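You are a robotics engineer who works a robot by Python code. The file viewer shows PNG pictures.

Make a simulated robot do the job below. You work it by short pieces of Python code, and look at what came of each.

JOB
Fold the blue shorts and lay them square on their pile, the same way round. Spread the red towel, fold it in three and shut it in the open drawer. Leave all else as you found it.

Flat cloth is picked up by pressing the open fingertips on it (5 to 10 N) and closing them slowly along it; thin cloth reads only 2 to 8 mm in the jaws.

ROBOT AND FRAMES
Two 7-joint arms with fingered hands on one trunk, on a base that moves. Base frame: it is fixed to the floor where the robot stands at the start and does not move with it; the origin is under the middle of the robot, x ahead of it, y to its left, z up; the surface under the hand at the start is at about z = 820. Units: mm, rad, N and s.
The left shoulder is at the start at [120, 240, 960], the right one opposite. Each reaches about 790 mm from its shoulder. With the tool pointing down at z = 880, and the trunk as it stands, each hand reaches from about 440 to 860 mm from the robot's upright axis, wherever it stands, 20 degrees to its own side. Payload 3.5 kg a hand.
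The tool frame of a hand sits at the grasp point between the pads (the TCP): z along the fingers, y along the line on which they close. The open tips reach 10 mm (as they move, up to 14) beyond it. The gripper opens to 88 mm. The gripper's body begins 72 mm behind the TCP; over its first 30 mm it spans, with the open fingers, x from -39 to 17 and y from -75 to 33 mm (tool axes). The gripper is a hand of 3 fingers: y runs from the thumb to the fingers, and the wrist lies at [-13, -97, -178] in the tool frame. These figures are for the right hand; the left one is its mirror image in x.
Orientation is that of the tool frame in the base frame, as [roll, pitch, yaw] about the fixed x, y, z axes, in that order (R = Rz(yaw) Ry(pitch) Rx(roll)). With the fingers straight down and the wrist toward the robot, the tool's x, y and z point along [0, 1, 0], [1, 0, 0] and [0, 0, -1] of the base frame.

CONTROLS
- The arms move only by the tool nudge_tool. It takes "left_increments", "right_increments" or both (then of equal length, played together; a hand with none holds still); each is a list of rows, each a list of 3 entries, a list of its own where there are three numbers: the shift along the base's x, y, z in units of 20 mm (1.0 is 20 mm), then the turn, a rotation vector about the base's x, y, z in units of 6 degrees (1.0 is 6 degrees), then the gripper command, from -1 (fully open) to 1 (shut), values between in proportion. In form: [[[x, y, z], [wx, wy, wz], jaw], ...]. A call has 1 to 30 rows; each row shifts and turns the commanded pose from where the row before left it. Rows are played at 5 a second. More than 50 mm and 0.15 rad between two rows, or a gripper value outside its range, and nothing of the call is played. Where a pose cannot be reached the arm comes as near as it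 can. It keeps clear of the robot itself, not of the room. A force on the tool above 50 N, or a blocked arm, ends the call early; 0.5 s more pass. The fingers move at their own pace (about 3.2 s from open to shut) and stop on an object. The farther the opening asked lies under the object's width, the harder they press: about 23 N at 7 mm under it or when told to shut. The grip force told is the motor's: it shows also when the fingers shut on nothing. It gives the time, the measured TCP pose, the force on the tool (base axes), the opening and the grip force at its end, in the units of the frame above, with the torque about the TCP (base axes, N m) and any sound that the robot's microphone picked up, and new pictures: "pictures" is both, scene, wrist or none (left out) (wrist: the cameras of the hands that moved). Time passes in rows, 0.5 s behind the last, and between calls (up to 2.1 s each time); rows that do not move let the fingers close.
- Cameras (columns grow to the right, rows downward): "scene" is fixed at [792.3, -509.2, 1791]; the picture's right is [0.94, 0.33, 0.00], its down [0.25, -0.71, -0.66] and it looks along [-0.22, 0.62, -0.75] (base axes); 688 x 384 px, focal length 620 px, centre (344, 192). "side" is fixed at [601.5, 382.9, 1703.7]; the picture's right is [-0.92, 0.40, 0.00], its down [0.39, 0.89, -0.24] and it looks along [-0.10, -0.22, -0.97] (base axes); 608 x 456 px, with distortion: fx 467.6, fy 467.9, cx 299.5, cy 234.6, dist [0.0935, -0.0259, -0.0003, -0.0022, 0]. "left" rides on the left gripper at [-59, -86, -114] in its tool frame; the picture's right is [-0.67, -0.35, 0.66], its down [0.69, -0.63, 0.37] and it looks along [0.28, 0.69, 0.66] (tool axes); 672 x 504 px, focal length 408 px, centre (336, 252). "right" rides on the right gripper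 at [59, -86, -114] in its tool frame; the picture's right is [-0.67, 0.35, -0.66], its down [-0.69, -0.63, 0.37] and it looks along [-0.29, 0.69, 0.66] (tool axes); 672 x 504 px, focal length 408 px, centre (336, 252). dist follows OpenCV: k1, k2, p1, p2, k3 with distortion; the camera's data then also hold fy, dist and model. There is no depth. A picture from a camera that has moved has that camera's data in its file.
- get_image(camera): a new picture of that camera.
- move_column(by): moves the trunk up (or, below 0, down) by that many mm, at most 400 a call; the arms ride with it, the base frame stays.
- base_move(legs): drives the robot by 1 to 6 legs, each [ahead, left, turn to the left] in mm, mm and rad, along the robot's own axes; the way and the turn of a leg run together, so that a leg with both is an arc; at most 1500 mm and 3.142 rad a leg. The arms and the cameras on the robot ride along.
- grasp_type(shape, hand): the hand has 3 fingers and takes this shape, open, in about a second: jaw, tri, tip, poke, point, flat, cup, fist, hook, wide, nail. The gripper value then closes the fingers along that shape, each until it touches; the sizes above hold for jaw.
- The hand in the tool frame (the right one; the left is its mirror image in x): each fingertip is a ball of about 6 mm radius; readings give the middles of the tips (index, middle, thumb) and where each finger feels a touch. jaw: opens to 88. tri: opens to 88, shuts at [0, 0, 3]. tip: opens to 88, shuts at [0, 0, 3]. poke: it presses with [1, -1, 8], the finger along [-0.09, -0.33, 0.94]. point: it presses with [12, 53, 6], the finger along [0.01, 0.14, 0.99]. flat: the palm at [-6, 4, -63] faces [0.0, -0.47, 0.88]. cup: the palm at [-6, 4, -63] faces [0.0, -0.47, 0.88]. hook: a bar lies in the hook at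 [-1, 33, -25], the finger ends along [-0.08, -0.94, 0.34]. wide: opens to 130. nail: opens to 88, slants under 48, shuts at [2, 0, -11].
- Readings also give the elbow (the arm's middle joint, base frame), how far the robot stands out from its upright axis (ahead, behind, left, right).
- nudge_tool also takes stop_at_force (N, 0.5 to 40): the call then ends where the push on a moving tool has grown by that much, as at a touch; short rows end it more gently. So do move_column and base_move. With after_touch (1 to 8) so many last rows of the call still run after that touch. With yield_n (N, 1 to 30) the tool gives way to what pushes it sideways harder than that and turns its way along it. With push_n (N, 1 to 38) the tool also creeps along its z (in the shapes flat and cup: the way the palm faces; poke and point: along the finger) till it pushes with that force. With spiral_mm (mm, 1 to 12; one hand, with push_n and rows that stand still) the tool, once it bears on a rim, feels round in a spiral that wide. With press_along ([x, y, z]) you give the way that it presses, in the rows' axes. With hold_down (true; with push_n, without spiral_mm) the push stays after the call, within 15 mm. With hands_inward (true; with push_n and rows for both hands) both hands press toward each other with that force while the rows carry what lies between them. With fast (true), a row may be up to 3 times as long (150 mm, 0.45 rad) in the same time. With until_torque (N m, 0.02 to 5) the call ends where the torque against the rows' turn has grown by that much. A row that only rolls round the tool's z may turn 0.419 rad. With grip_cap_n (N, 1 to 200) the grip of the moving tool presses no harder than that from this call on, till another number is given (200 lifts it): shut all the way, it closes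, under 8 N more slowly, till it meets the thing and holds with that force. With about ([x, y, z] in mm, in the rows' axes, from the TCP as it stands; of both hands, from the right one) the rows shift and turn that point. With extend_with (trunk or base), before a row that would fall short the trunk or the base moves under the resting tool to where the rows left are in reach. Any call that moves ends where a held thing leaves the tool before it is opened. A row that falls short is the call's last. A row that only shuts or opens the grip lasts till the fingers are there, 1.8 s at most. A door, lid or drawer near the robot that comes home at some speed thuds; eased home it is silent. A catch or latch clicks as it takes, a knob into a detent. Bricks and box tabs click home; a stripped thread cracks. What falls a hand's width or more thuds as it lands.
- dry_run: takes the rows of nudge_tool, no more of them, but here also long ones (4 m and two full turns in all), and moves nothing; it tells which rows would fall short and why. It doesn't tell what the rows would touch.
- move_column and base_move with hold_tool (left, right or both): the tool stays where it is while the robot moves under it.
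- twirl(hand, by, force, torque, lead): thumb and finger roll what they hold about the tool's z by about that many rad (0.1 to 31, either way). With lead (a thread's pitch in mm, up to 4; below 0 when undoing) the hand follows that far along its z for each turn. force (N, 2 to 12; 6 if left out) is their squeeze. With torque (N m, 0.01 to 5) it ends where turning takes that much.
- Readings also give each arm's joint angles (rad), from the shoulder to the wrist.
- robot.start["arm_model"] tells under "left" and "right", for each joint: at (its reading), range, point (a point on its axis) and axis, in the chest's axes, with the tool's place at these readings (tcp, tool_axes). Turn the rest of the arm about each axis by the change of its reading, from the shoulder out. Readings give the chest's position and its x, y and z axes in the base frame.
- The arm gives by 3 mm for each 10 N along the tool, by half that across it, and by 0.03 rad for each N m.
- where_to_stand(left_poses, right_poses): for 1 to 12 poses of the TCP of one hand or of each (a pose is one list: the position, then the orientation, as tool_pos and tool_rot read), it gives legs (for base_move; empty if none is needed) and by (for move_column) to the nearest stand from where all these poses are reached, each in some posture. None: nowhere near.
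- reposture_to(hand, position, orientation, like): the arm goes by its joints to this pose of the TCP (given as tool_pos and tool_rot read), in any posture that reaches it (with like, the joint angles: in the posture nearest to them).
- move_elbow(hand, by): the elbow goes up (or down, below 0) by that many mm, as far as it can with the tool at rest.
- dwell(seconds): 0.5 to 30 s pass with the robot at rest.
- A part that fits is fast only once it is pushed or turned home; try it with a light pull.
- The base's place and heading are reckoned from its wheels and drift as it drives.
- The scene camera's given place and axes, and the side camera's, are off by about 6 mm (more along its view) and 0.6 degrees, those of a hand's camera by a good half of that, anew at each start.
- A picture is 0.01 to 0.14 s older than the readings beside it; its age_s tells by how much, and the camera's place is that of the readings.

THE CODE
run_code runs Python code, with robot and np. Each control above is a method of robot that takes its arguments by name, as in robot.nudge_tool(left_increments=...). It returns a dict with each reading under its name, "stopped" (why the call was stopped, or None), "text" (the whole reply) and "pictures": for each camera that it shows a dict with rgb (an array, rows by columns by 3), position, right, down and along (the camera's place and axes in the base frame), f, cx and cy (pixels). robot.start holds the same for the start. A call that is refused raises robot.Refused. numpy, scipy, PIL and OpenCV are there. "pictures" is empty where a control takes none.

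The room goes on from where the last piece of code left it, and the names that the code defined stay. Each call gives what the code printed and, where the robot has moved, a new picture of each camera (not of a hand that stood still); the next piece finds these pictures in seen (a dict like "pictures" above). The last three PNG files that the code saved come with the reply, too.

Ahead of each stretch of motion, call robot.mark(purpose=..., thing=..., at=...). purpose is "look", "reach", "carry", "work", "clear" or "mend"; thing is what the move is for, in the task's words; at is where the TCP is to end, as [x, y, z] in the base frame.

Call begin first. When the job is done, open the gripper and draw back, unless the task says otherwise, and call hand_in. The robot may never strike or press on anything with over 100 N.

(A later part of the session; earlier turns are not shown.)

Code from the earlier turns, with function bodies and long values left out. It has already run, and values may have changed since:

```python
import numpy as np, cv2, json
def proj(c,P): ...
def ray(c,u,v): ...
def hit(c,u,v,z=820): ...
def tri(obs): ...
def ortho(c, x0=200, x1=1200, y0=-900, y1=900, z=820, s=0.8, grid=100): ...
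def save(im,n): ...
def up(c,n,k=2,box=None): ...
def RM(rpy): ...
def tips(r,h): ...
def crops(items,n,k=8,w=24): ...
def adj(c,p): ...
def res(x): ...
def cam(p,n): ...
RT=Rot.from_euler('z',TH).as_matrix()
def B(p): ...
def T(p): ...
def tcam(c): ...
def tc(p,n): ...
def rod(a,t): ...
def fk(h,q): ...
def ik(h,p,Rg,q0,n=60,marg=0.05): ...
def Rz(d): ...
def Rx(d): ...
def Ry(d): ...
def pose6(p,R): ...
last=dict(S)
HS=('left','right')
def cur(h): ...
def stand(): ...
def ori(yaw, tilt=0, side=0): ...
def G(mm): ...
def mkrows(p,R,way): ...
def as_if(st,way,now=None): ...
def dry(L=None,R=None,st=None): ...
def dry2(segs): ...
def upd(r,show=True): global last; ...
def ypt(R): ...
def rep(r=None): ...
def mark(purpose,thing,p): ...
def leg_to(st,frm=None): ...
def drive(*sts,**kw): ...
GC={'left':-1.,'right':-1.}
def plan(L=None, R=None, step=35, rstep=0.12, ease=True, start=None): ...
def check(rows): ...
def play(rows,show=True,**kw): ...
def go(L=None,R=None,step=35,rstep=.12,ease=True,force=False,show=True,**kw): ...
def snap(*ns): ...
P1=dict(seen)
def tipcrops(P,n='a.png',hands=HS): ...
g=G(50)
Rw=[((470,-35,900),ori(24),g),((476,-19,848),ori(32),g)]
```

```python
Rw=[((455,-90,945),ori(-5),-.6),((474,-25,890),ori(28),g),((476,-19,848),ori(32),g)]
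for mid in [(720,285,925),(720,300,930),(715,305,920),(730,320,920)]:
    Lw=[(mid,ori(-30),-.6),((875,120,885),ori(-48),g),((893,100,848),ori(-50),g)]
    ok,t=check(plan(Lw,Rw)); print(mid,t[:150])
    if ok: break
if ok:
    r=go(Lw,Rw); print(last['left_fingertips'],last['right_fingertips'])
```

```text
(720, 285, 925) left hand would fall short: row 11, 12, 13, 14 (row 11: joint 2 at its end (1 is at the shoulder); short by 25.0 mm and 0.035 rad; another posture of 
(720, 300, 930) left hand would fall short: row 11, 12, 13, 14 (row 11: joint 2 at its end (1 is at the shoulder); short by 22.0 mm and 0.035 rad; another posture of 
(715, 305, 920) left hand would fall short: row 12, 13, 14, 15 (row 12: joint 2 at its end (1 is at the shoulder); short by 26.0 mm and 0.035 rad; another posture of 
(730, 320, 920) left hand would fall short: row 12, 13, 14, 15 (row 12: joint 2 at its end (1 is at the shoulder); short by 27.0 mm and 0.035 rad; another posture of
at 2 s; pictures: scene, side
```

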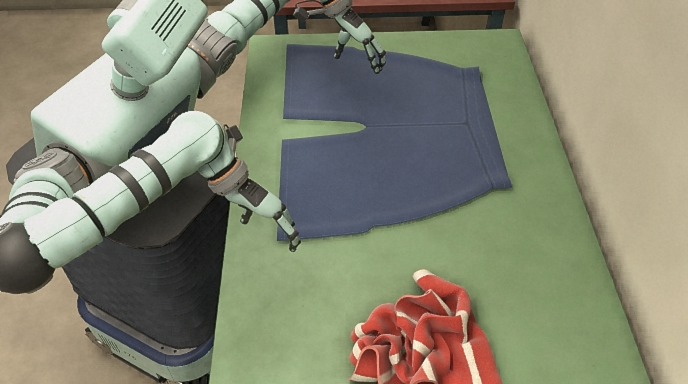

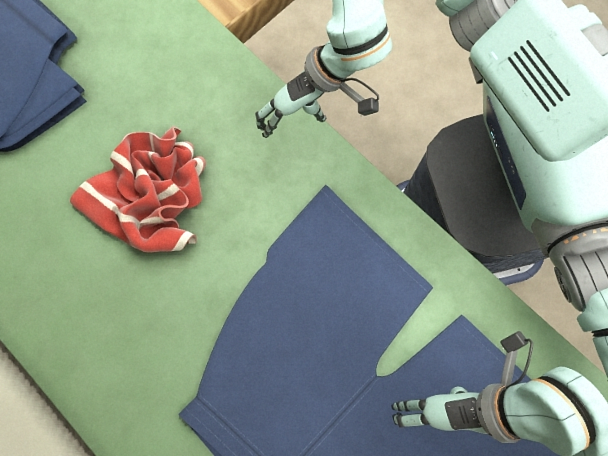

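```python
def chest(st=None,rd=None):
    rd=rd or last
    cp=T(rd['chest position']);ca=RT.T@np.array(rd['chest axes']).T
    if st is not None:
        s=stand();D=Rz(st[2]-s[2]); cp=D@(cp-[s[0],s[1],0])+[st[0],st[1],0]; ca=D@ca
    return cp,ca
def ikT(h,p,R,q0,st=None,n=80):
    cp,ca=chest(st); q,e,Ps=ik(h,ca.T@(np.asarray(p,float)-cp),ca.T@R,q0,n); return q,e,cp+Ps@ca.T
def flip(q):
    q=np.array(q,float); w=lambda a:(a+np.pi)%(2*np.pi)-np.pi
    q[4]=w(q[4]+np.pi);q[5]=-q[5];q[6]=w(q[6]+np.pi); return q
qr=np.array(last['right_joint angles']); ql=np.array(last['left_joint angles'])
for h,q in (('left',ql),('right',qr)):
    print(h,np.round(fk(h,q)[0]-fk(h,flip(q))[0],1))
Z=(0,0,0)
for h,sg,seeds in (('left',1,[[2.2,1.2,1.4,1.6,2.2,-1.5,2.2]]),('right',-1,[[2.2,1.2,-1.4,1.6,-2.2,1.5,-2.2]])):
  for p in [(500,120),(650,120),(780,240),(600,400)]:
    for yaw in (-60,-30,0,30,60):
        q,e,Ps=ikT(h,(p[0],sg*p[1],830),ori(yaw*sg),flip(seeds[0]),Z)
        print(h,p,'outyaw',yaw,'flipped',q.round(2),round(e,1),Ps[3].round(),'orig',flip(q)[4:].round(2))
```

```text
left [176.7 149.4  -7.6]
right [ -25.3   52.4 -207.9]
left (500, 120) outyaw -60 flipped [ 2.47 -0.24  2.24  2.07  0.67  2.81 -0.39] 72.7 [ 372.   44. 1057.] orig [-2.48 -2.81  2.75]
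left (500, 120) outyaw -30 flipped [ 2.44 -0.25  2.22  2.29  0.89  2.78 -0.11] 107.1 [ 375.   44. 1048.] orig [-2.26 -2.78  3.04]
left (500, 120) outyaw 0 flipped [ 2.4  -0.2   2.25  2.46  1.04  2.78  0.1 ] 154.1 [ 386.   58. 1043.] orig [-2.1  -2.78 -3.04]
left (500, 120) outyaw 30 flipped [ 2.2  -0.26  1.82  2.37  0.83  2.79  0.78] 190.1 [394.  58. 996.] orig [-2.31 -2.79 -2.36]
left (500, 120) outyaw 60 flipped [ 2.14 -0.17  1.68  2.39  0.63  2.78  1.17] 239.1 [412.  86. 991.] orig [-2.51 -2.78 -1.97]
left (650, 120) outyaw -60 flipped [ 2.15 -0.35  1.78  1.52  1.45  2.24  0.67] 0.0 [382.  42. 976.] orig [-1.69 -2.24 -2.47]
left (650, 120) outyaw -30 flipped [ 2.57 -0.34  2.37  1.7   1.57  1.41  1.3 ] 0.0 [ 343.   17. 1065.] orig [-1.57 -1.41 -1.85]
left (650, 120) outyaw 0 flipped [ 2.63 -0.32  2.45  1.63  1.42  1.08  2.01] 25.9 [ 336.   16. 1079.] orig [-1.72 -1.08 -1.13]
left (650, 120) outyaw 30 flipped [ 2.18 -0.2   1.72  1.07  1.08  1.82  2.53] 105.1 [ 404.   74. 1000.] orig [-2.06 -1.82 -0.61]
left (650, 120) outyaw 60 flipped [ 2.11  0.72 -1.56  1.42 -2.64  2.23 -1.8 ] 0.1 [ 440.  284. 1044.] orig [ 0.5  -2.23  1.35]
left (780, 240) outyaw -60 flipped [1.95 0.41 1.57 0.33 1.9  1.8  1.22] 9.9 [449. 264. 987.] orig [-1.24 -1.8  -1.92]
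left (780, 240) outyaw -30 flipped [1.78 0.16 1.11 0.85 2.18 1.85 1.66] 0.1 [445. 200. 927.] orig [-0.96 -1.85 -1.48]
left (780, 240) outyaw 0 flipped [ 1.34  0.64 -0.49  1.41  2.77  1.69 -2.73] 100.8 [406. 334. 846.] orig [-0.37 -1.69  0.41]
left (780, 240) outyaw 30 flipped [1.62 0.11 0.53 0.98 1.97 1.84 2.92] 0.1 [432. 187. 881.] orig [-1.17 -1.84 -0.22]
left (780, 240) outyaw 60 flipped [1.57 0.15 0.35 1.2  1.36 2.69 2.54] 102.8 [430. 197. 871.] orig [-1.78 -2.69 -0.61]
left (600, 400) outyaw -60 flipped [ 2.02  0.3   1.81  1.39  0.85  2.76 -0.24] 0.0 [450. 226. 993.] orig [-2.3  -2.76  2.9 ]
left (600, 400) outyaw -30 flipped [1.83 0.14 1.54 1.67 1.26 2.7  0.34] 0.0 [444. 195. 928.] orig [-1.88 -2.7  -2.8 ]
left (600, 400) outyaw 0 flipped [1.42 0.12 1.03 1.85 1.67 2.67 1.19] 0.0 [409. 219. 818.] orig [-1.47 -2.67 -1.95]
left (600, 400) outyaw 30 flipped [1.2  0.22 0.66 1.9  1.71 2.59 1.96] 0.0 [378. 259. 774.] orig [-1.43 -2.59 -1.19]
left (600, 400) outyaw 60 flipped [1.2  0.24 0.5  1.81 1.31 2.72 2.32] 0.0 [380. 261. 777.] orig [-1.83 -2.72 -0.82]
right (500, 120) outyaw -60 flipped [ 1.86  1.44 -1.34  2.21  1.87 -0.95  0.46] 0.1 [ 332. -465. 1036.] orig [-1.27  0.95 -2.69]
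right (500, 120) outyaw -30 flipped [ 1.88  1.38 -1.32  2.35  1.54 -1.26  1.39] 0.0 [ 344. -454. 1037.] orig [-1.61  1.26 -1.75]
right (500, 120) outyaw 0 flipped [ 1.98  1.22 -1.39  2.38  1.63 -1.76  2.21] 0.0 [ 378. -416. 1046.] orig [-1.51  1.76 -0.93]
right (500, 120) outyaw 30 flipped [ 2.17  1.04 -1.57  2.27  1.97 -2.08  2.92] 0.1 [ 404. -361. 1078.] orig [-1.17  2.08 -0.22]
right (500, 120) outyaw 60 flipped [ 2.85  0.62 -2.36  2.07  2.27 -1.38  2.95] 0.1 [ 345. -216. 1216.] orig [-0.87  1.38 -0.19]
right (650, 120) outyaw -60 flipped [ 1.84  1.12 -1.3   1.53  2.14 -1.09  0.02] 0.0 [ 398. -401. 1008.] orig [-1.    1.09 -3.12]
right (650, 120) outyaw -30 flipped [ 1.85  1.14 -1.31  1.72  1.67 -1.15  0.9 ] 0.0 [ 394. -405. 1013.] orig [-1.47  1.15 -2.24]
right (650, 120) outyaw 0 flipped [ 1.89  1.05 -1.32  1.77  1.54 -1.54  1.7 ] 0.0 [ 409. -381. 1014.] orig [-1.6   1.54 -1.45]
right (650, 120) outyaw 30 flipped [ 1.95  0.9  -1.37  1.67  1.72 -1.99  2.38] 0.1 [ 430. -338. 1018.] orig [-1.42  1.99 -0.76]
right (650, 120) outyaw 60 flipped [ 2.16  0.74 -1.65  1.44  2.1  -2.14  2.9 ] 0.1 [ 438. -281. 1058.] orig [-1.05  2.14 -0.24]
right (780, 240) outyaw -60 flipped [ 1.86  0.72 -1.01  0.32  2.35 -1.57 -0.63] 9.1 [ 445. -298.  987.] orig [-0.79  1.57  2.51]
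right (780, 240) outyaw -30 flipped [ 1.83  0.95 -1.25  0.86  2.07 -1.16  0.07] 0.1 [ 422. -362.  993.] orig [-1.07  1.16 -3.07]
right (780, 240) outyaw 0 flipped [ 1.84  0.98 -1.28  1.07  1.64 -1.23  0.94] 0.1 [ 419. -367.  998.] orig [-1.51  1.23 -2.21]
right (780, 240) outyaw 30 flipped [ 1.87  0.86 -1.27  1.01  1.5  -1.58  1.63] 0.0 [ 434. -333.  995.] orig [-1.64  1.58 -1.52]
right (780, 240) outyaw 60 flipped [ 1.92  0.61 -1.22  0.65  1.51 -1.93  2.1 ] 0.2 [ 451. -261.  989.] orig [-1.63  1.93 -1.05]
right (600, 400) outyaw -60 flipped [ 1.76  1.65 -1.48  1.39  2.75 -1.29 -0.74] 0.2 [ 277. -498. 1036.] orig [-0.39  1.29  2.41]
right (600, 400) outyaw -30 flipped [ 1.77  1.77 -1.48  1.66  2.27 -0.92 -0.1 ] 0.0 [ 242. -510. 1046.] orig [-0.87  0.92  3.04]
right (600, 400) outyaw 0 flipped [ 1.77  1.79 -1.45  1.85  1.7  -0.98  0.88] 0.1 [ 236. -511. 1048.] orig [-1.44  0.98 -2.26]
right (600, 400) outyaw 30 flipped [ 1.78  1.7  -1.4   1.92  1.55 -1.42  1.71] 0.2 [ 262. -503. 1044.] orig [-1.59  1.42 -1.43]
right (600, 400) outyaw 60 flipped [ 1.8   1.54 -1.39  1.84  1.75 -1.93  2.4 ] 0.0 [ 304. -484. 1035.] orig [-1.39  1.93 -0.74]
at 2 s; pictures: none, as the robot has not moved
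```

```python
rng=np.random.default_rng(0)
def fam(h,p,R,s6,st=None,base=(1.85,1.1,-1.3,1.6),n=6):
    best=None
    for q5 in (-2,0,2):
      for q7 in (-2,0,2):
        q,e,Ps=ikT(h,p,R,list(base)+[q5,1.5*s6,q7],st)
        if e<1 and q[5]*s6>0 and q[1]>0.3 and q[2]<0:
            c=np.linalg.norm(q[:4]-base)
            if best is None or c<best[0]: best=(c,q,Ps)
    return best
for h,sg in (('left',1),('right',-1)):
  for p in [(520,120),(750,240)]:
    for yaw in (-80,-40,0,40,80):
        o=[fam(h,(p[0],sg*p[1],830),ori(yaw*sg),s6,Z) for s6 in (1,-1)]
        print(h,p,'outyaw',yaw,*[None if a is None else (a[1].round(2).tolist(),a[2][3].round().tolist()) for a in o])
```

```text
left (520, 120) outyaw -80 ([1.57, 1.26, -0.97, 1.98, -1.65, 1.25, 2.43], [357.0, 455.0, 976.0]) ([1.96, 1.34, -1.47, 1.99, 2.3, -0.97, -0.21], [350.0, 450.0, 1044.0])
left (520, 120) outyaw -40 ([1.87, 1.36, -1.33, 2.23, -2.13, 1.11, -2.7], [346.0, 457.0, 1033.0]) ([1.82, 1.35, -1.26, 2.23, 1.62, -1.15, 1.04], [347.0, 458.0, 1024.0])
left (520, 120) outyaw 0 ([2.09, 1.2, -1.52, 2.29, -2.52, 1.63, -1.97], [379.0, 411.0, 1064.0]) ([1.98, 1.19, -1.39, 2.29, 1.62, -1.72, 2.15], [382.0, 415.0, 1042.0])
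left (520, 120) outyaw 40 ([2.25, 0.96, -1.66, 2.13, -2.5, 2.08, -1.53], [408.0, 341.0, 1091.0]) ([1.88, 0.91, -1.23, 2.13, 2.29, -2.67, -2.95], [425.0, 354.0, 1003.0])
left (520, 120) outyaw 80 ([2.27, 0.79, -1.71, 1.84, -2.32, 2.36, -1.2], [423.0, 293.0, 1091.0]) ([2.23, 0.8, -1.65, 1.84, 2.62, -2.44, -2.51], [426.0, 297.0, 1080.0])
left (750, 240) outyaw -80 None None
left (750, 240) outyaw -40 ([1.72, 1.0, -1.05, 1.0, -1.8, 1.28, 2.42], [409.0, 389.0, 975.0]) ([1.91, 1.05, -1.47, 1.01, 2.31, -1.08, -0.13], [407.0, 387.0, 1015.0])
left (750, 240) outyaw 0 ([1.91, 1.07, -1.43, 1.28, -2.14, 1.18, -2.72], [403.0, 393.0, 1018.0]) ([1.85, 1.07, -1.32, 1.28, 1.61, -1.24, 1.07], [403.0, 395.0, 1006.0])
left (750, 240) outyaw 40 ([2.06, 0.9, -1.64, 1.16, -2.38, 1.59, -2.13], [426.0, 339.0, 1038.0]) ([1.96, 0.9, -1.46, 1.16, 1.63, -1.69, 1.96], [427.0, 345.0, 1018.0])
left (750, 240) outyaw 80 ([1.86, 0.48, -0.84, 0.56, 2.77, 2.36, -2.36], [451.0, 238.0, 969.0]) ([2.06, 0.55, -1.66, 0.57, 2.01, -2.06, 2.5], [449.0, 241.0, 1013.0])
right (520, 120) outyaw -80 ([1.56, 1.28, -0.96, 1.99, -1.63, 1.25, 2.43], [355.0, -454.0, 978.0]) ([1.95, 1.37, -1.47, 2.0, 2.3, -0.97, -0.23], [348.0, -448.0, 1044.0])
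right (520, 120) outyaw -40 ([1.86, 1.39, -1.33, 2.24, -2.12, 1.1, -2.71], [343.0, -456.0, 1034.0]) ([1.81, 1.38, -1.26, 2.24, 1.62, -1.14, 1.03], [344.0, -457.0, 1025.0])
right (520, 120) outyaw 0 ([2.08, 1.22, -1.52, 2.31, -2.53, 1.63, -1.98], [377.0, -411.0, 1064.0]) ([1.97, 1.21, -1.39, 2.31, 1.61, -1.72, 2.14], [381.0, -415.0, 1042.0])
right (520, 120) outyaw 40 ([2.24, 0.98, -1.66, 2.15, -2.5, 2.08, -1.53], [408.0, -341.0, 1091.0]) ([1.87, 0.94, -1.23, 2.14, 2.29, -2.67, -2.95], [425.0, -354.0, 1003.0])
right (520, 120) outyaw 80 ([2.27, 0.82, -1.71, 1.86, -2.33, 2.36, -1.2], [424.0, -294.0, 1091.0]) ([2.23, 0.82, -1.65, 1.86, 2.61, -2.44, -2.51], [427.0, -297.0, 1081.0])
right (750, 240) outyaw -80 None None
right (750, 240) outyaw -40 ([1.71, 1.02, -1.04, 1.01, -1.79, 1.28, 2.41], [409.0, -388.0, 975.0]) ([1.9, 1.07, -1.47, 1.02, 2.31, -1.08, -0.14], [406.0, -386.0, 1015.0])
right (750, 240) outyaw 0 ([1.9, 1.1, -1.43, 1.29, -2.14, 1.18, -2.72], [402.0, -392.0, 1018.0]) ([1.85, 1.09, -1.33, 1.29, 1.62, -1.23, 1.07], [403.0, -394.0, 1007.0])
right (750, 240) outyaw 40 ([2.05, 0.93, -1.64, 1.18, -2.39, 1.59, -2.13], [426.0, -339.0, 1039.0]) ([1.96, 0.92, -1.46, 1.18, 1.63, -1.69, 1.96], [427.0, -344.0, 1019.0])
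right (750, 240) outyaw 80 ([1.84, 0.51, -0.85, 0.61, 2.77, 2.39, -2.37], [452.0, -241.0, 967.0]) ([2.05, 0.59, -1.66, 0.61, 2.01, -2.07, 2.52], [450.0, -244.0, 1016.0])
at 2 s; pictures: none, as the robot has not moved
```

```python
def repost(h,p,R,like):
    q,e,Ps=ikT(h,p,R,like); print('like',q.round(2),round(e,1))
    ps=pose6(p,R); return upd(robot.reposture_to(hand=h,position=ps[:3],orientation=ps[3:],like=[float(x) for x in q]))
mark('reach','blue shorts',(893,100,835))
r=repost('left',(860,135,925),ori(-45),[1.9,1.0,-1.4,1.1,2.0,-1.1,0.5])
Lw=[((888,106,880),ori(-49),g),((893,100,848),ori(-50),g)]
Rw=[((470,-35,890),ori(24),g),((476,-19,848),ori(32),g)]
r=go(Lw,Rw); print(last['left_fingertips'],last['right_fingertips'])
```

```text
like [ 2.    1.24 -1.36  1.1   2.06 -1.29  0.44] 0.0
t 6.0 stopped: None stand [ 58.  231.5 -30.8] chest [57.6, 224.2, 974.2]
  left [860.3 135.4 924.5] [-45.1   0.1   0. ] F [-1.2 -0.7 -0.5] gap 87.7 grip 0.1 q [2.02, 1.25, -1.39, 1.12, 2.08, -1.27, 0.44]
  right [ 444.9 -139.4  966.5] [-30.7  -0.1   0.1] F [ 2.1 -0.3 -1.7] gap 87.7 grip 0.1 q [2.41, 1.29, -1.45, 2.15, -2.17, 1.74, -2.26]
t 8.9 stopped: None stand [ 58.  231.5 -30.8] chest [57.6, 224.2, 974.3]
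  left [892.6  99.9 848.6] [-50.1  -0.2  -0. ] F [-1.4 -0.4 -0.2] gap 49.3 grip 0.0 q [1.87, 1.03, -1.31, 0.81, 2.08, -1.17, 0.15]
  right [475.7 -18.6 848.6] [31.9 -0.2 -0.1] F [ 1.1  0.3 -0.6] gap 50.5 grip 0.0 q [2.02, 1.06, -1.36, 2.14, -1.96, 1.06, -2.89]
  > left joints allow a turn about the tool's z of: [0.349, -1.396]
  > right joints allow a turn about the tool's z of: [6.283, 0.0]
[[-4.7, 29.6, 5.0], [9.3, 30.4, 2.6], [-0.4, -31.9, 2.7]] [[4.9, 30.9, 4.0], [-9.8, 30.2, 3.2], [-0.1, -31.7, 2.9]]
at 9 s; pictures: scene, right, left, side
```

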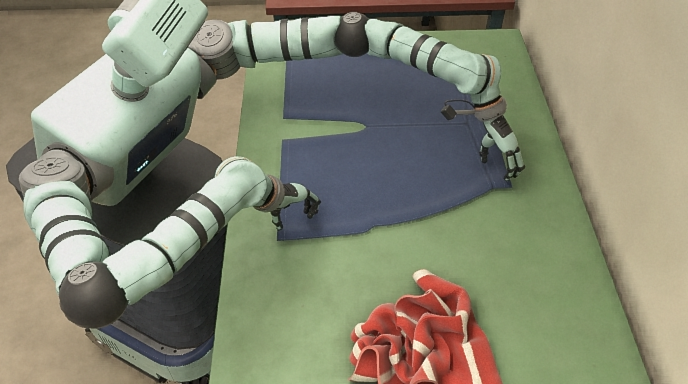

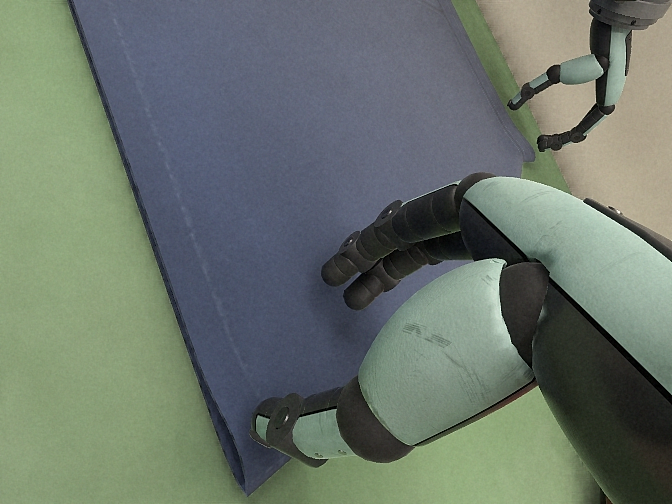

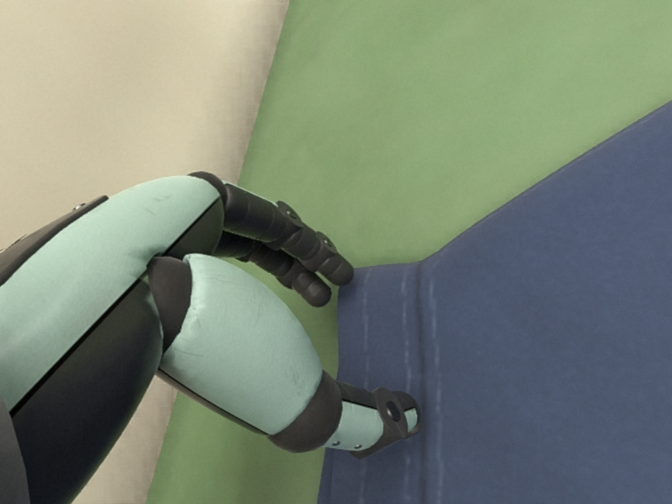

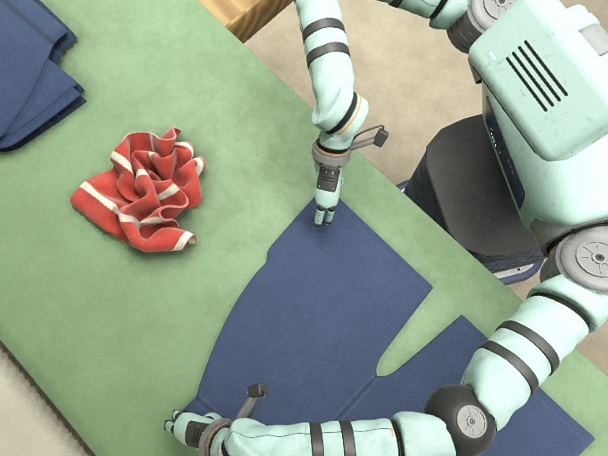

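```python
P=dict(seen)
print(hit(tc(P,'right'),246,496,824).round(),hit(tc(P,'right'),70,0,824).round(),hit(tc(P,'right'),290,460,824).round())
print(hit(tc(P,'left'),345,270,826).round(),hit(tc(P,'left'),425,260,826).round(),hit(tc(P,'left'),318,500,826).round())
for h in HS: print((tips(last,h)@RT).round())
up(P['right'],'a.png',4,(150,300,400,504))
```

```text
[437. -59. 824.] [438. 136. 824.] [458. -59. 824.]
[921.  67. 826.] [877.  66. 826.] [915. 163. 826.]
[[908.  74. 843.]
 [919.  83. 846.]
 [872. 124. 846.]]
[[499.   2. 844.]
 [507. -11. 845.]
 [449. -35. 846.]]
at 9 s; pictures: a.png
```

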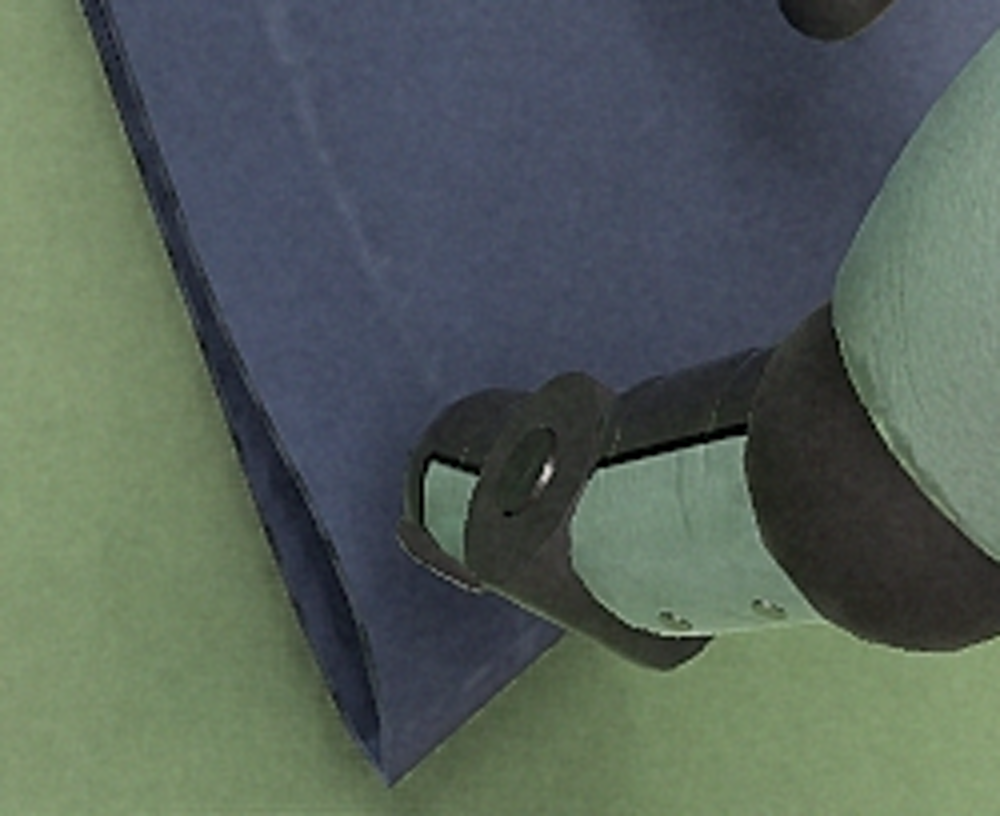

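```python
def row(d=(0,0,0),g=0,w=(0,0,0)): return [(B(d)/20).tolist(),(B(w)/6).tolist(),float(g)]
rows={'left':[row((-1.5,0,-4),g)]*2+[row(g=g)]*7,'right':[row((-1.5,-4,-4),g)]*2+[row(g=g)]*7}
r=play(rows,push_n=7)
def closing(g0,n=12,hold=3): return [row(g=x) for x in np.linspace(g0,1,n+1)[1:]]+[row(g=1)]*hold
r=play({h:closing(g) for h in HS},push_n=7)
print(last['left_fingertips'],last['right_fingertips'])
```

```text
t 11.0 stopped: None stand [ 58.  231.5 -30.8] chest [56.0, 224.2, 974.4]
  left [889.   99.8 830.5] [-49.9   0.3   0. ] F [ 1.2 -1.9  6.7] gap 49.7 grip 0.0 q [1.83, 1.04, -1.31, 0.86, 2.05, -1.11, 0.16]
  right [472.3 -26.2 832. ] [31.9  0.1 -0.2] F [ 2.8 -0.5  8.9] gap 50.0 grip 0.1 q [1.98, 1.08, -1.38, 2.15, -2.0, 1.03, -2.88]
  > left_mean force: [2.12, -0.91, 5.09]
  > right_mean force: [2.55, 0.75, 5.9]
  > left joints allow a turn about the tool's z of: [0.349, -1.571]
  > right joints allow a turn about the tool's z of: [6.283, 0.0]
t 16.5 stopped: None stand [ 58.  231.6 -30.8] chest [55.7, 224.4, 974.6]
  left [888.9 100.5 830.2] [-49.9   0.3   0. ] F [ 0.5 -1.7  9.9] gap 6.2 grip 23.1 q [1.83, 1.04, -1.31, 0.86, 2.05, -1.11, 0.16]
  right [472.4 -25.7 831.7] [31.9  0.2 -0.1] F [ 3.4 -0.4  7.4] gap 6.4 grip 22.5 q [1.98, 1.08, -1.38, 2.15, -2.0, 1.03, -2.88]
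  > left_mean force: [0.82, -2.43, 7.0]
  > right_mean force: [3.44, 3.62, 6.54]
  > left joints allow a turn about the tool's z of: [0.349, -1.571]
  > right joints allow a turn about the tool's z of: [6.283, 0.0]
[[-4.5, 8.1, 3.3], [8.8, 4.3, -0.3], [-0.8, -3.0, -0.1]] [[3.6, 7.9, 3.6], [-10.3, 10.0, 1.5], [0.3, -3.8, -0.3]]
at 17 s; pictures: scene, right, left, side
```

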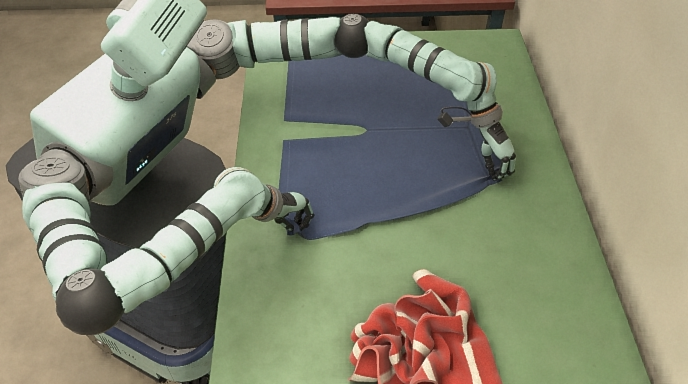

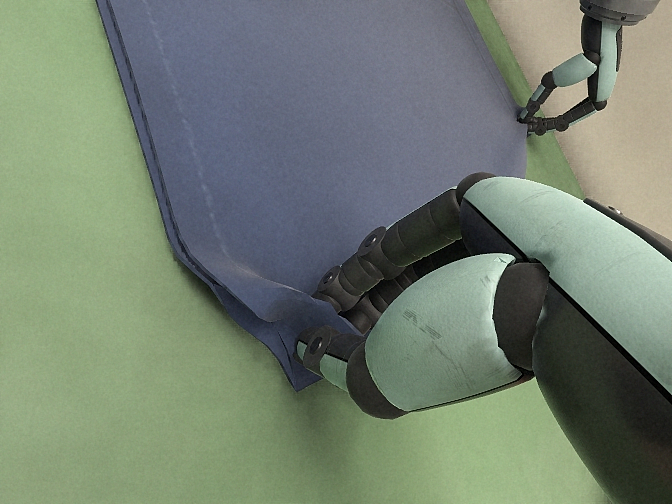

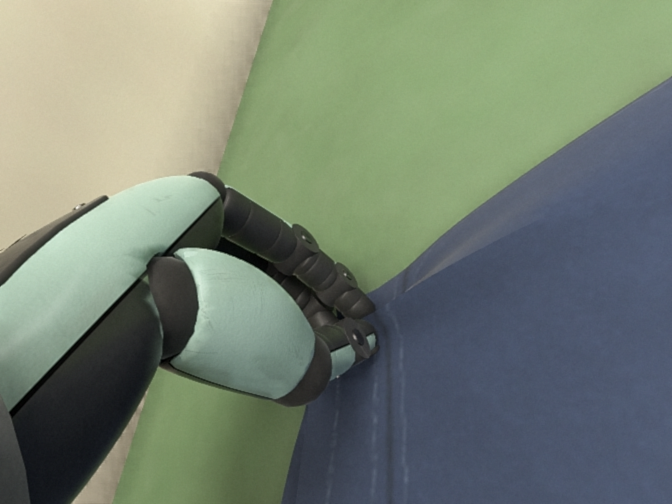

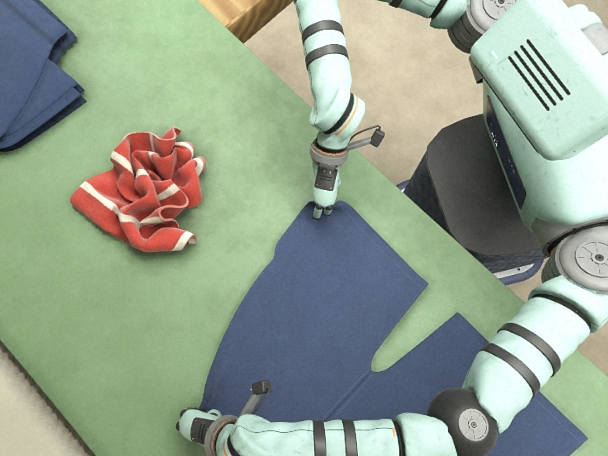

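```python
P=dict(seen)
def maps(P,x0=300,x1=1080,y0=-150,y1=680,z=824,s=1.0,n='a.png'):
    save(np.hstack([ortho(tc(P,c),x0,x1,y0,y1,z,s,50) for c in ('scene','side')]),n)
maps(P)
for n,(u,v) in dict(crotch=(372,371),hemLo=(587,438),hemLi=(457.5,312),hemRi=(427.5,284.5)).items(): print(n,hit(tc(P,'side'),u,v,824).round())
```

```text
crotch [632. 255. 824.]
hemLo [449. 577. 824.]
hemLi [444. 293. 824.]
hemRi [445. 221. 824.]
at 17 s; pictures: a.png
```

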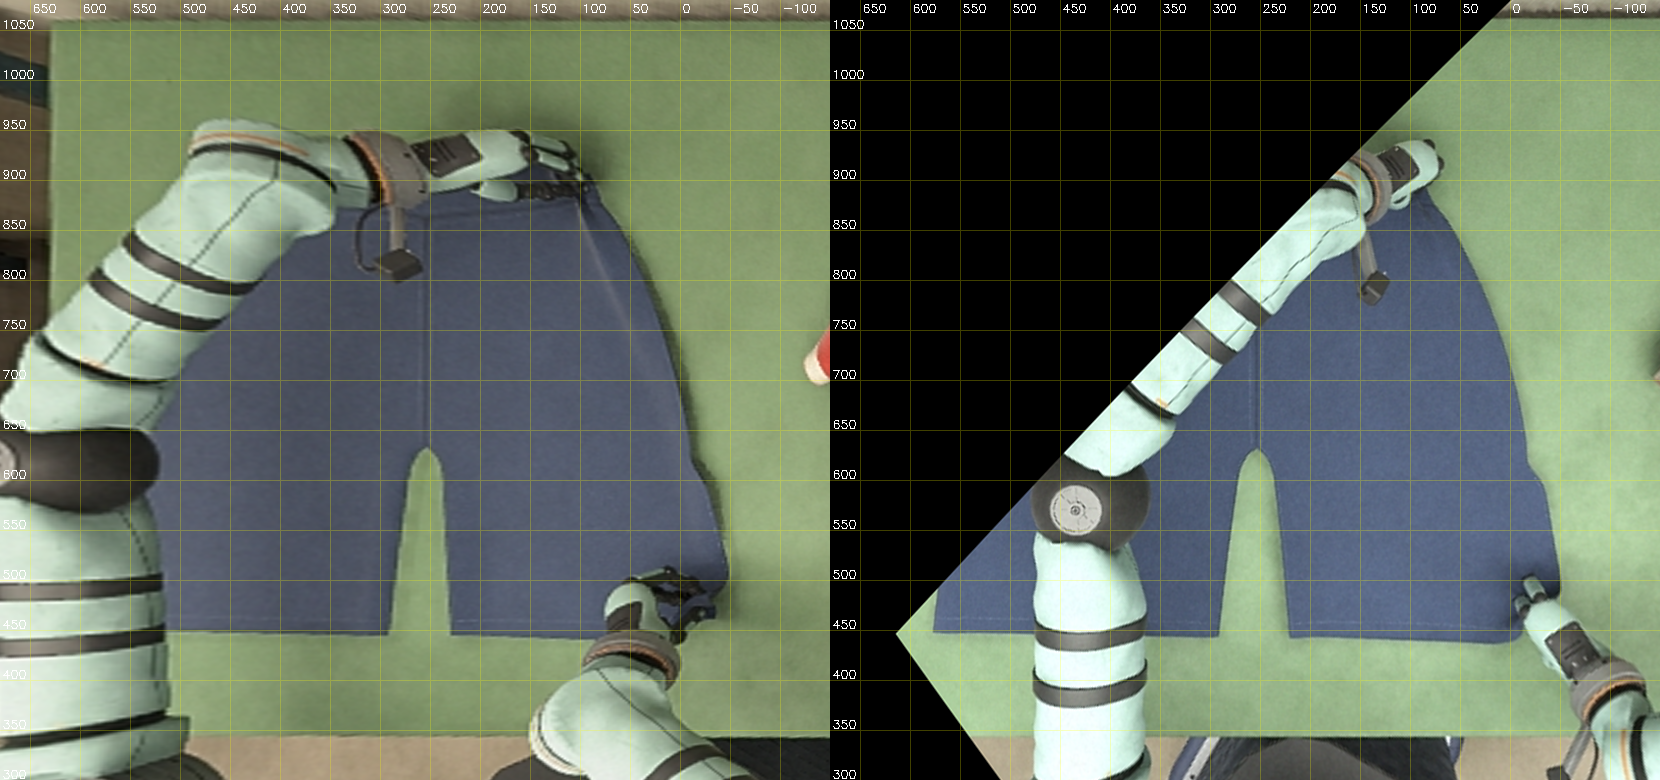

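```python
a=tuple(stand()); b=(a[0],a[1]+280,a[2])
segs=[(a,[((889,104,850),ori(-50),1),((889,118,888),ori(-50),1)],[((472,-10,870),ori(31),1),((472,125,985),ori(30),1)]),
      (b,[((889,408,870),ori(-52),1),((889,420,842),ori(-55,10),1)],[((474,490,910),ori(40),1),((476,545,842),ori(50),1)])]
print(dry2(segs))
mark('work','blue shorts',(889,420,842))
r=go(L=[((889,102,846),ori(-50),1),((889,110,872),ori(-50),1),((889,118,888),ori(-50),1)],R=[((472,-20,855),ori(31),1),((472,30,935),ori(30),1),((472,125,985),ori(30),1)],step=22)
```

```text
every row is in reach
t 19.3 stopped: stopped in row 12 (left hand): the held thing left the tool; the commanded pose is now the measured one stand [ 58.  231.5 -30.8] chest [57.7, 224.8, 974.3]
  left [889.6 117.1 881.3] [-49.9  -0.1  -0.1] F [ 0.  -2.4 -0.8] gap 1.0 grip 22.8 q [1.9, 1.09, -1.27, 0.86, 2.09, -1.25, 0.19]
  right [473.1 112.5 977.5] [30.  -0.4 -0.1] F [ 2.4  0.6 -1.8] gap 5.3 grip 22.8 q [2.39, 0.75, -1.23, 1.94, -1.85, 1.33, -2.72]
  > left joints allow a turn about the tool's z of: [0.349, -1.571]
  > right joints allow a turn about the tool's z of: [1.745, -0.175]
  > stopped in row 12 (left hand): the held thing left the tool; the commanded pose is now the measured one
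at 19 s; pictures: scene, right, left, side
```

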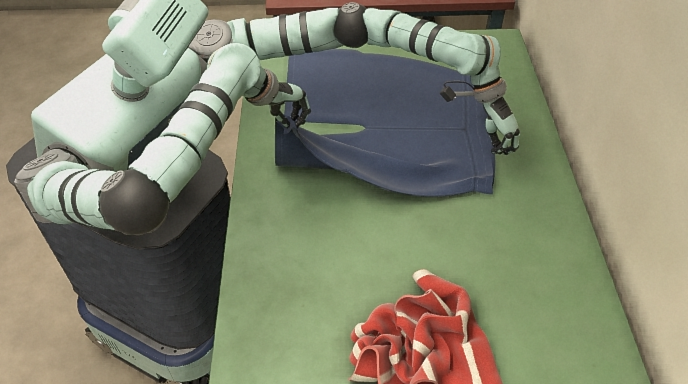

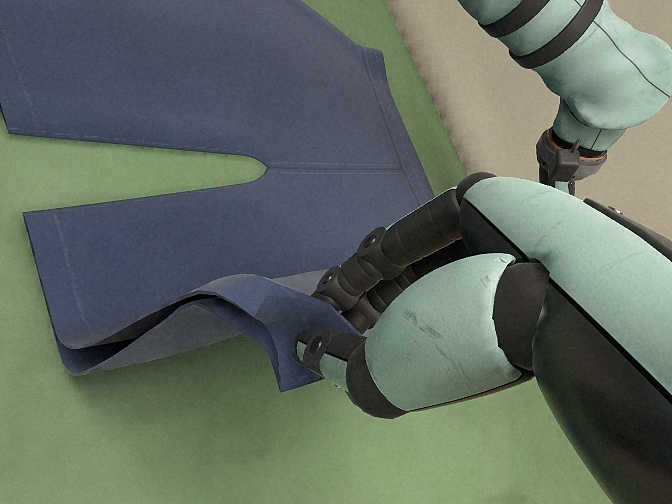

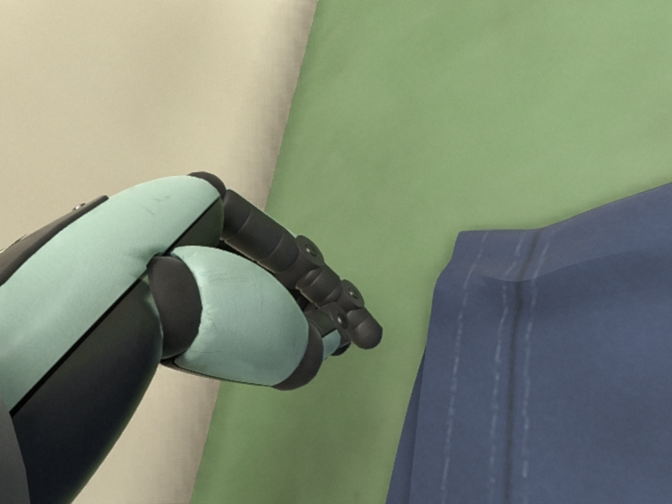

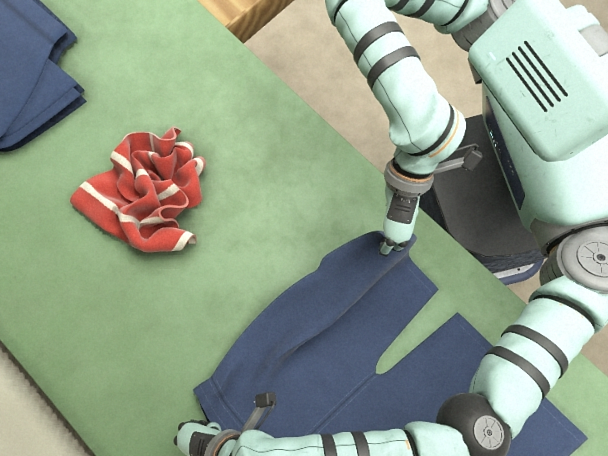

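```python
Pf=P; P=dict(seen)
up(Pf['left'],'a.png',5,(270,220,490,420))
maps(P,n='b.png')
for uv in [(460,232),(540,229),(434,285),(386,500),(395,500),(672,183)]: print(uv,hit(tc(P,'left'),*uv,826).round())
print(tri([(tc(P,'left'),460,232),(tc(P,'side'),193,387),(tc(P,'scene'),493,193)]))
```

```text
(460, 232) [876.  56. 826.]
(540, 229) [840.  61. 826.]
(434, 285) [888.  82. 826.]
(386, 500) [903. 178. 826.]
(395, 500) [898. 177. 826.]
(672, 183) [795.  50. 826.]
(array([878.56243342,  53.4578119 , 825.07172755]), [np.float64(2.068060078251801), np.float64(2.4453239338844988), np.float64(3.0155786082443545)])
at 19 s; pictures: a.png, b.png
```

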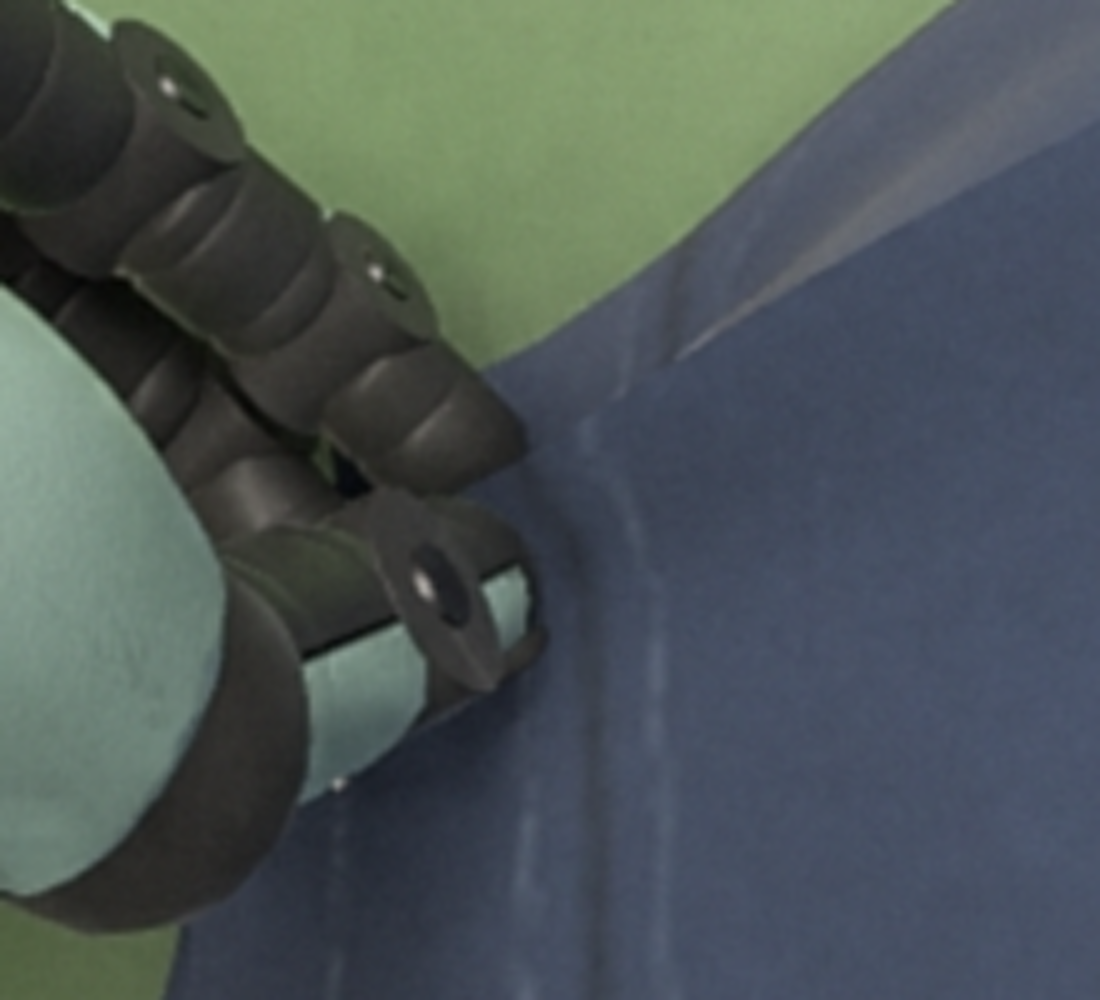

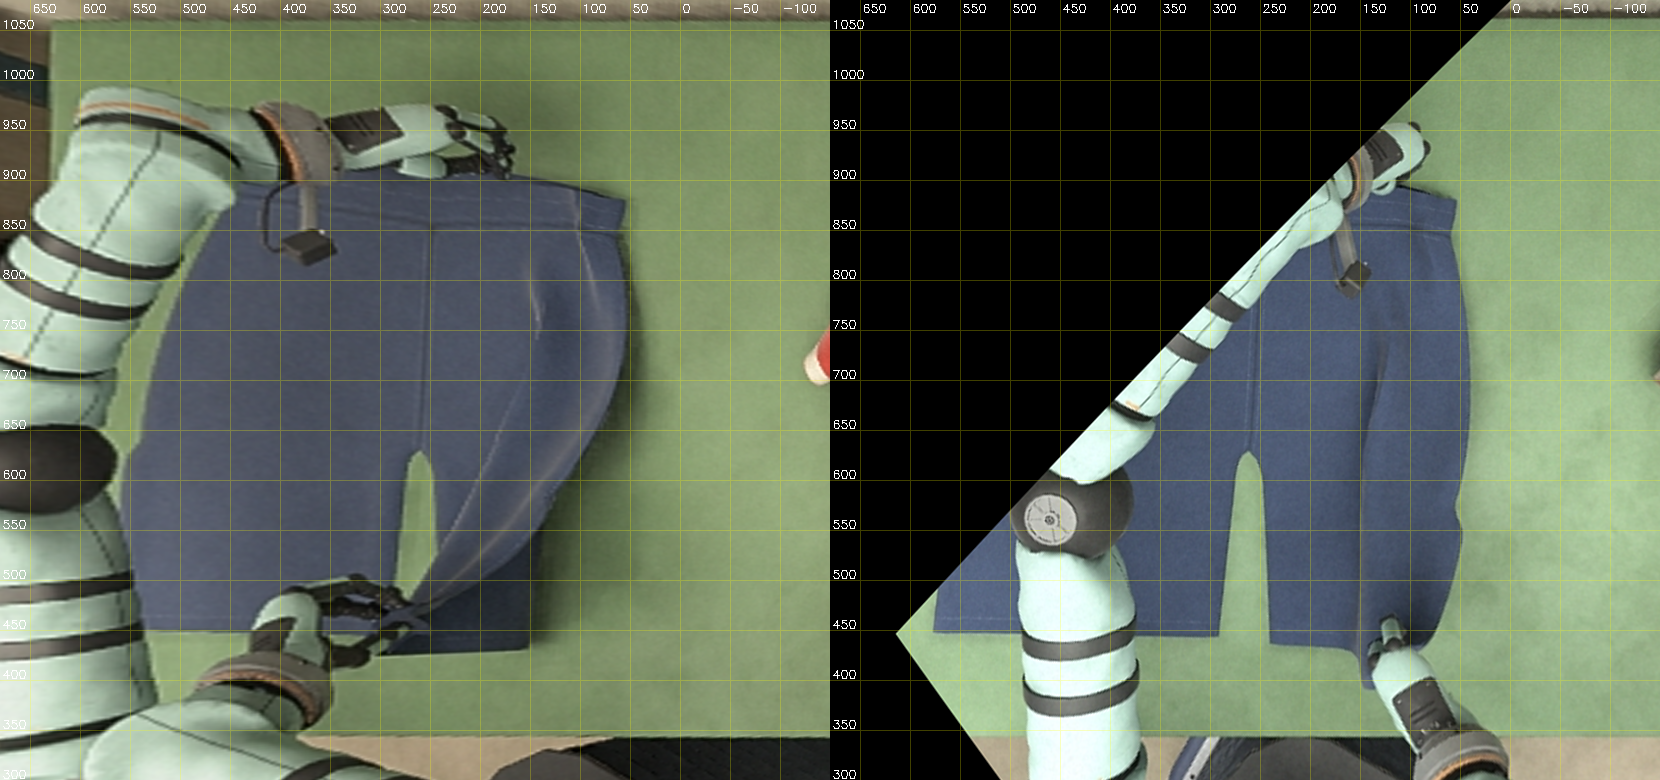

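```python
mark('mend','blue shorts',(822,128,831))
g=G(60); pr,Rr=cur('right')
r=go(L=[((865,110,880),ori(-52),G(30)),((845,105,870),ori(-55),G(56)),((839,103,846),ori(-55),g)],R=[(pr+[4,0,-4],Rr,1),(pr+[9,0,-9],Rr,1),(pr+[13,0,-13],Rr,1)],step=9)
```

```text
t 23.1 stopped: None stand [ 58.  231.5 -30.8] chest [57.7, 224.5, 974.2]
  left [838.7 102.7 846.1] [-54.9  -0.1   0.3] F [ 0.  -1.9  0.4] gap 58.4 grip 0.0 q [1.82, 1.21, -1.28, 1.22, 1.99, -1.13, 0.31]
  right [485.4 111.7 964.6] [30.  -0.3  0. ] F [ 1.5  0.4 -0.4] gap 5.4 grip 23.0 q [2.37, 0.73, -1.26, 1.92, -1.87, 1.3, -2.72]
  > left joints allow a turn about the tool's z of: [0.698, -2.094]
  > right joints allow a turn about the tool's z of: [1.745, -0.175]
at 23 s; pictures: scene, right, left, side
```

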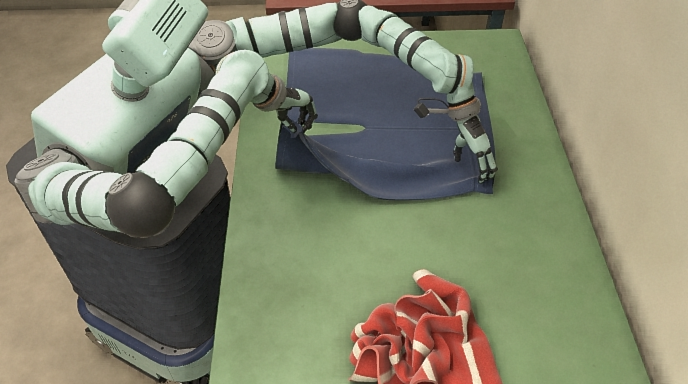

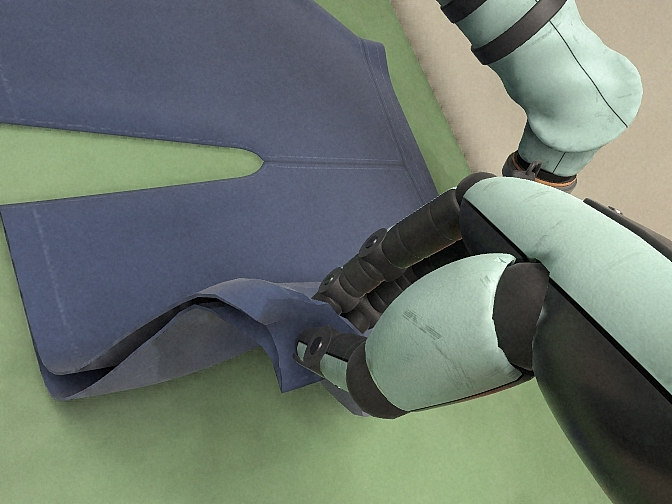

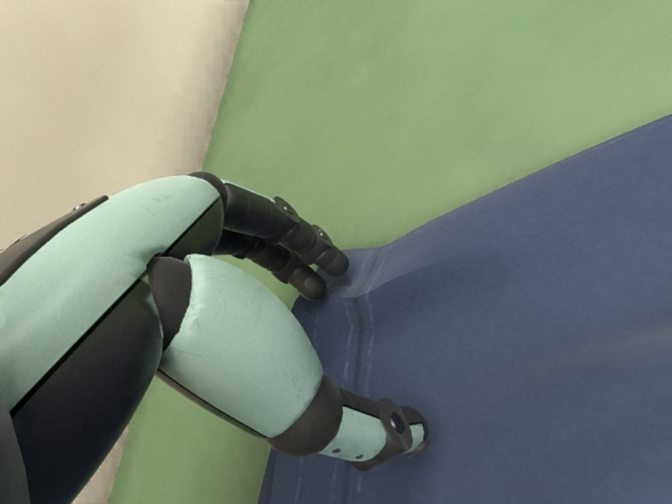

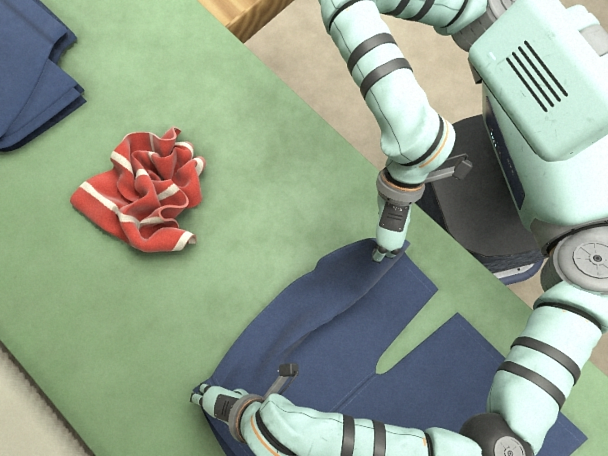

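```python
def pinchrows(h,shift,n=14,hold=4):
    d=np.array(shift,float)/n
    return [row(d,x) for x in np.linspace(GC[h],1,n+1)[1:]]+[row(g=1)]*hold
def ydir(h): return cur(h)[1][:,1]*[1,1,0]
r=play({'left':[row((0,0,-4),g)]*2+[row(g=g)]*6},push_n=8)
r=play({'left':pinchrows('left',-22*ydir('left'))},push_n=8)
print(last['left_fingertips'])
```

```text
t 24.9 stopped: None stand [ 58.  231.5 -30.8] chest [56.3, 224.5, 974.4]
  left [838.5 102.6 830.1] [-54.6   0.5   0.4] F [-1.   0.6  8.3] gap 58.7 grip 0.0 q [1.78, 1.2, -1.28, 1.23, 1.96, -1.08, 0.3]
  right [484.6 111.9 964.7] [30.  -0.2  0. ] F [ 1.4 -0.  -0.6] gap 5.4 grip 23.1 q [2.37, 0.73, -1.26, 1.92, -1.87, 1.3, -2.72]
  > left_mean force: [-0.52, -0.48, 6.15]
  > right_mean force: [1.36, 0.56, -0.6]
  > left joints allow a turn about the tool's z of: [0.698, -2.094]
t 28.7 stopped: None stand [ 58.  231.5 -30.8] chest [56.3, 223.9, 974.4]
  left [824.9 119.1 830.1] [-54.9   0.4   0.2] F [-0.6 -4.4  7.8] gap 9.3 grip 22.9 q [1.76, 1.28, -1.27, 1.34, 1.95, -1.07, 0.33]
  right [484.3 111.4 965.1] [30.  -0.2  0. ] F [ 1.5  0.4 -1.8] gap 5.4 grip 23.0 q [2.37, 0.73, -1.26, 1.92, -1.87, 1.3, -2.72]
  > left_mean force: [1.24, -4.22, 8.35]
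  > right_mean force: [1.13, 0.78, -1.68]
  > left joints allow a turn about the tool's z of: [0.873, -2.269]
[[-2.2, 10.6, 2.9], [9.1, 8.4, 2.2], [1.6, 0.2, -0.5]]
at 29 s; pictures: scene, left, side
```

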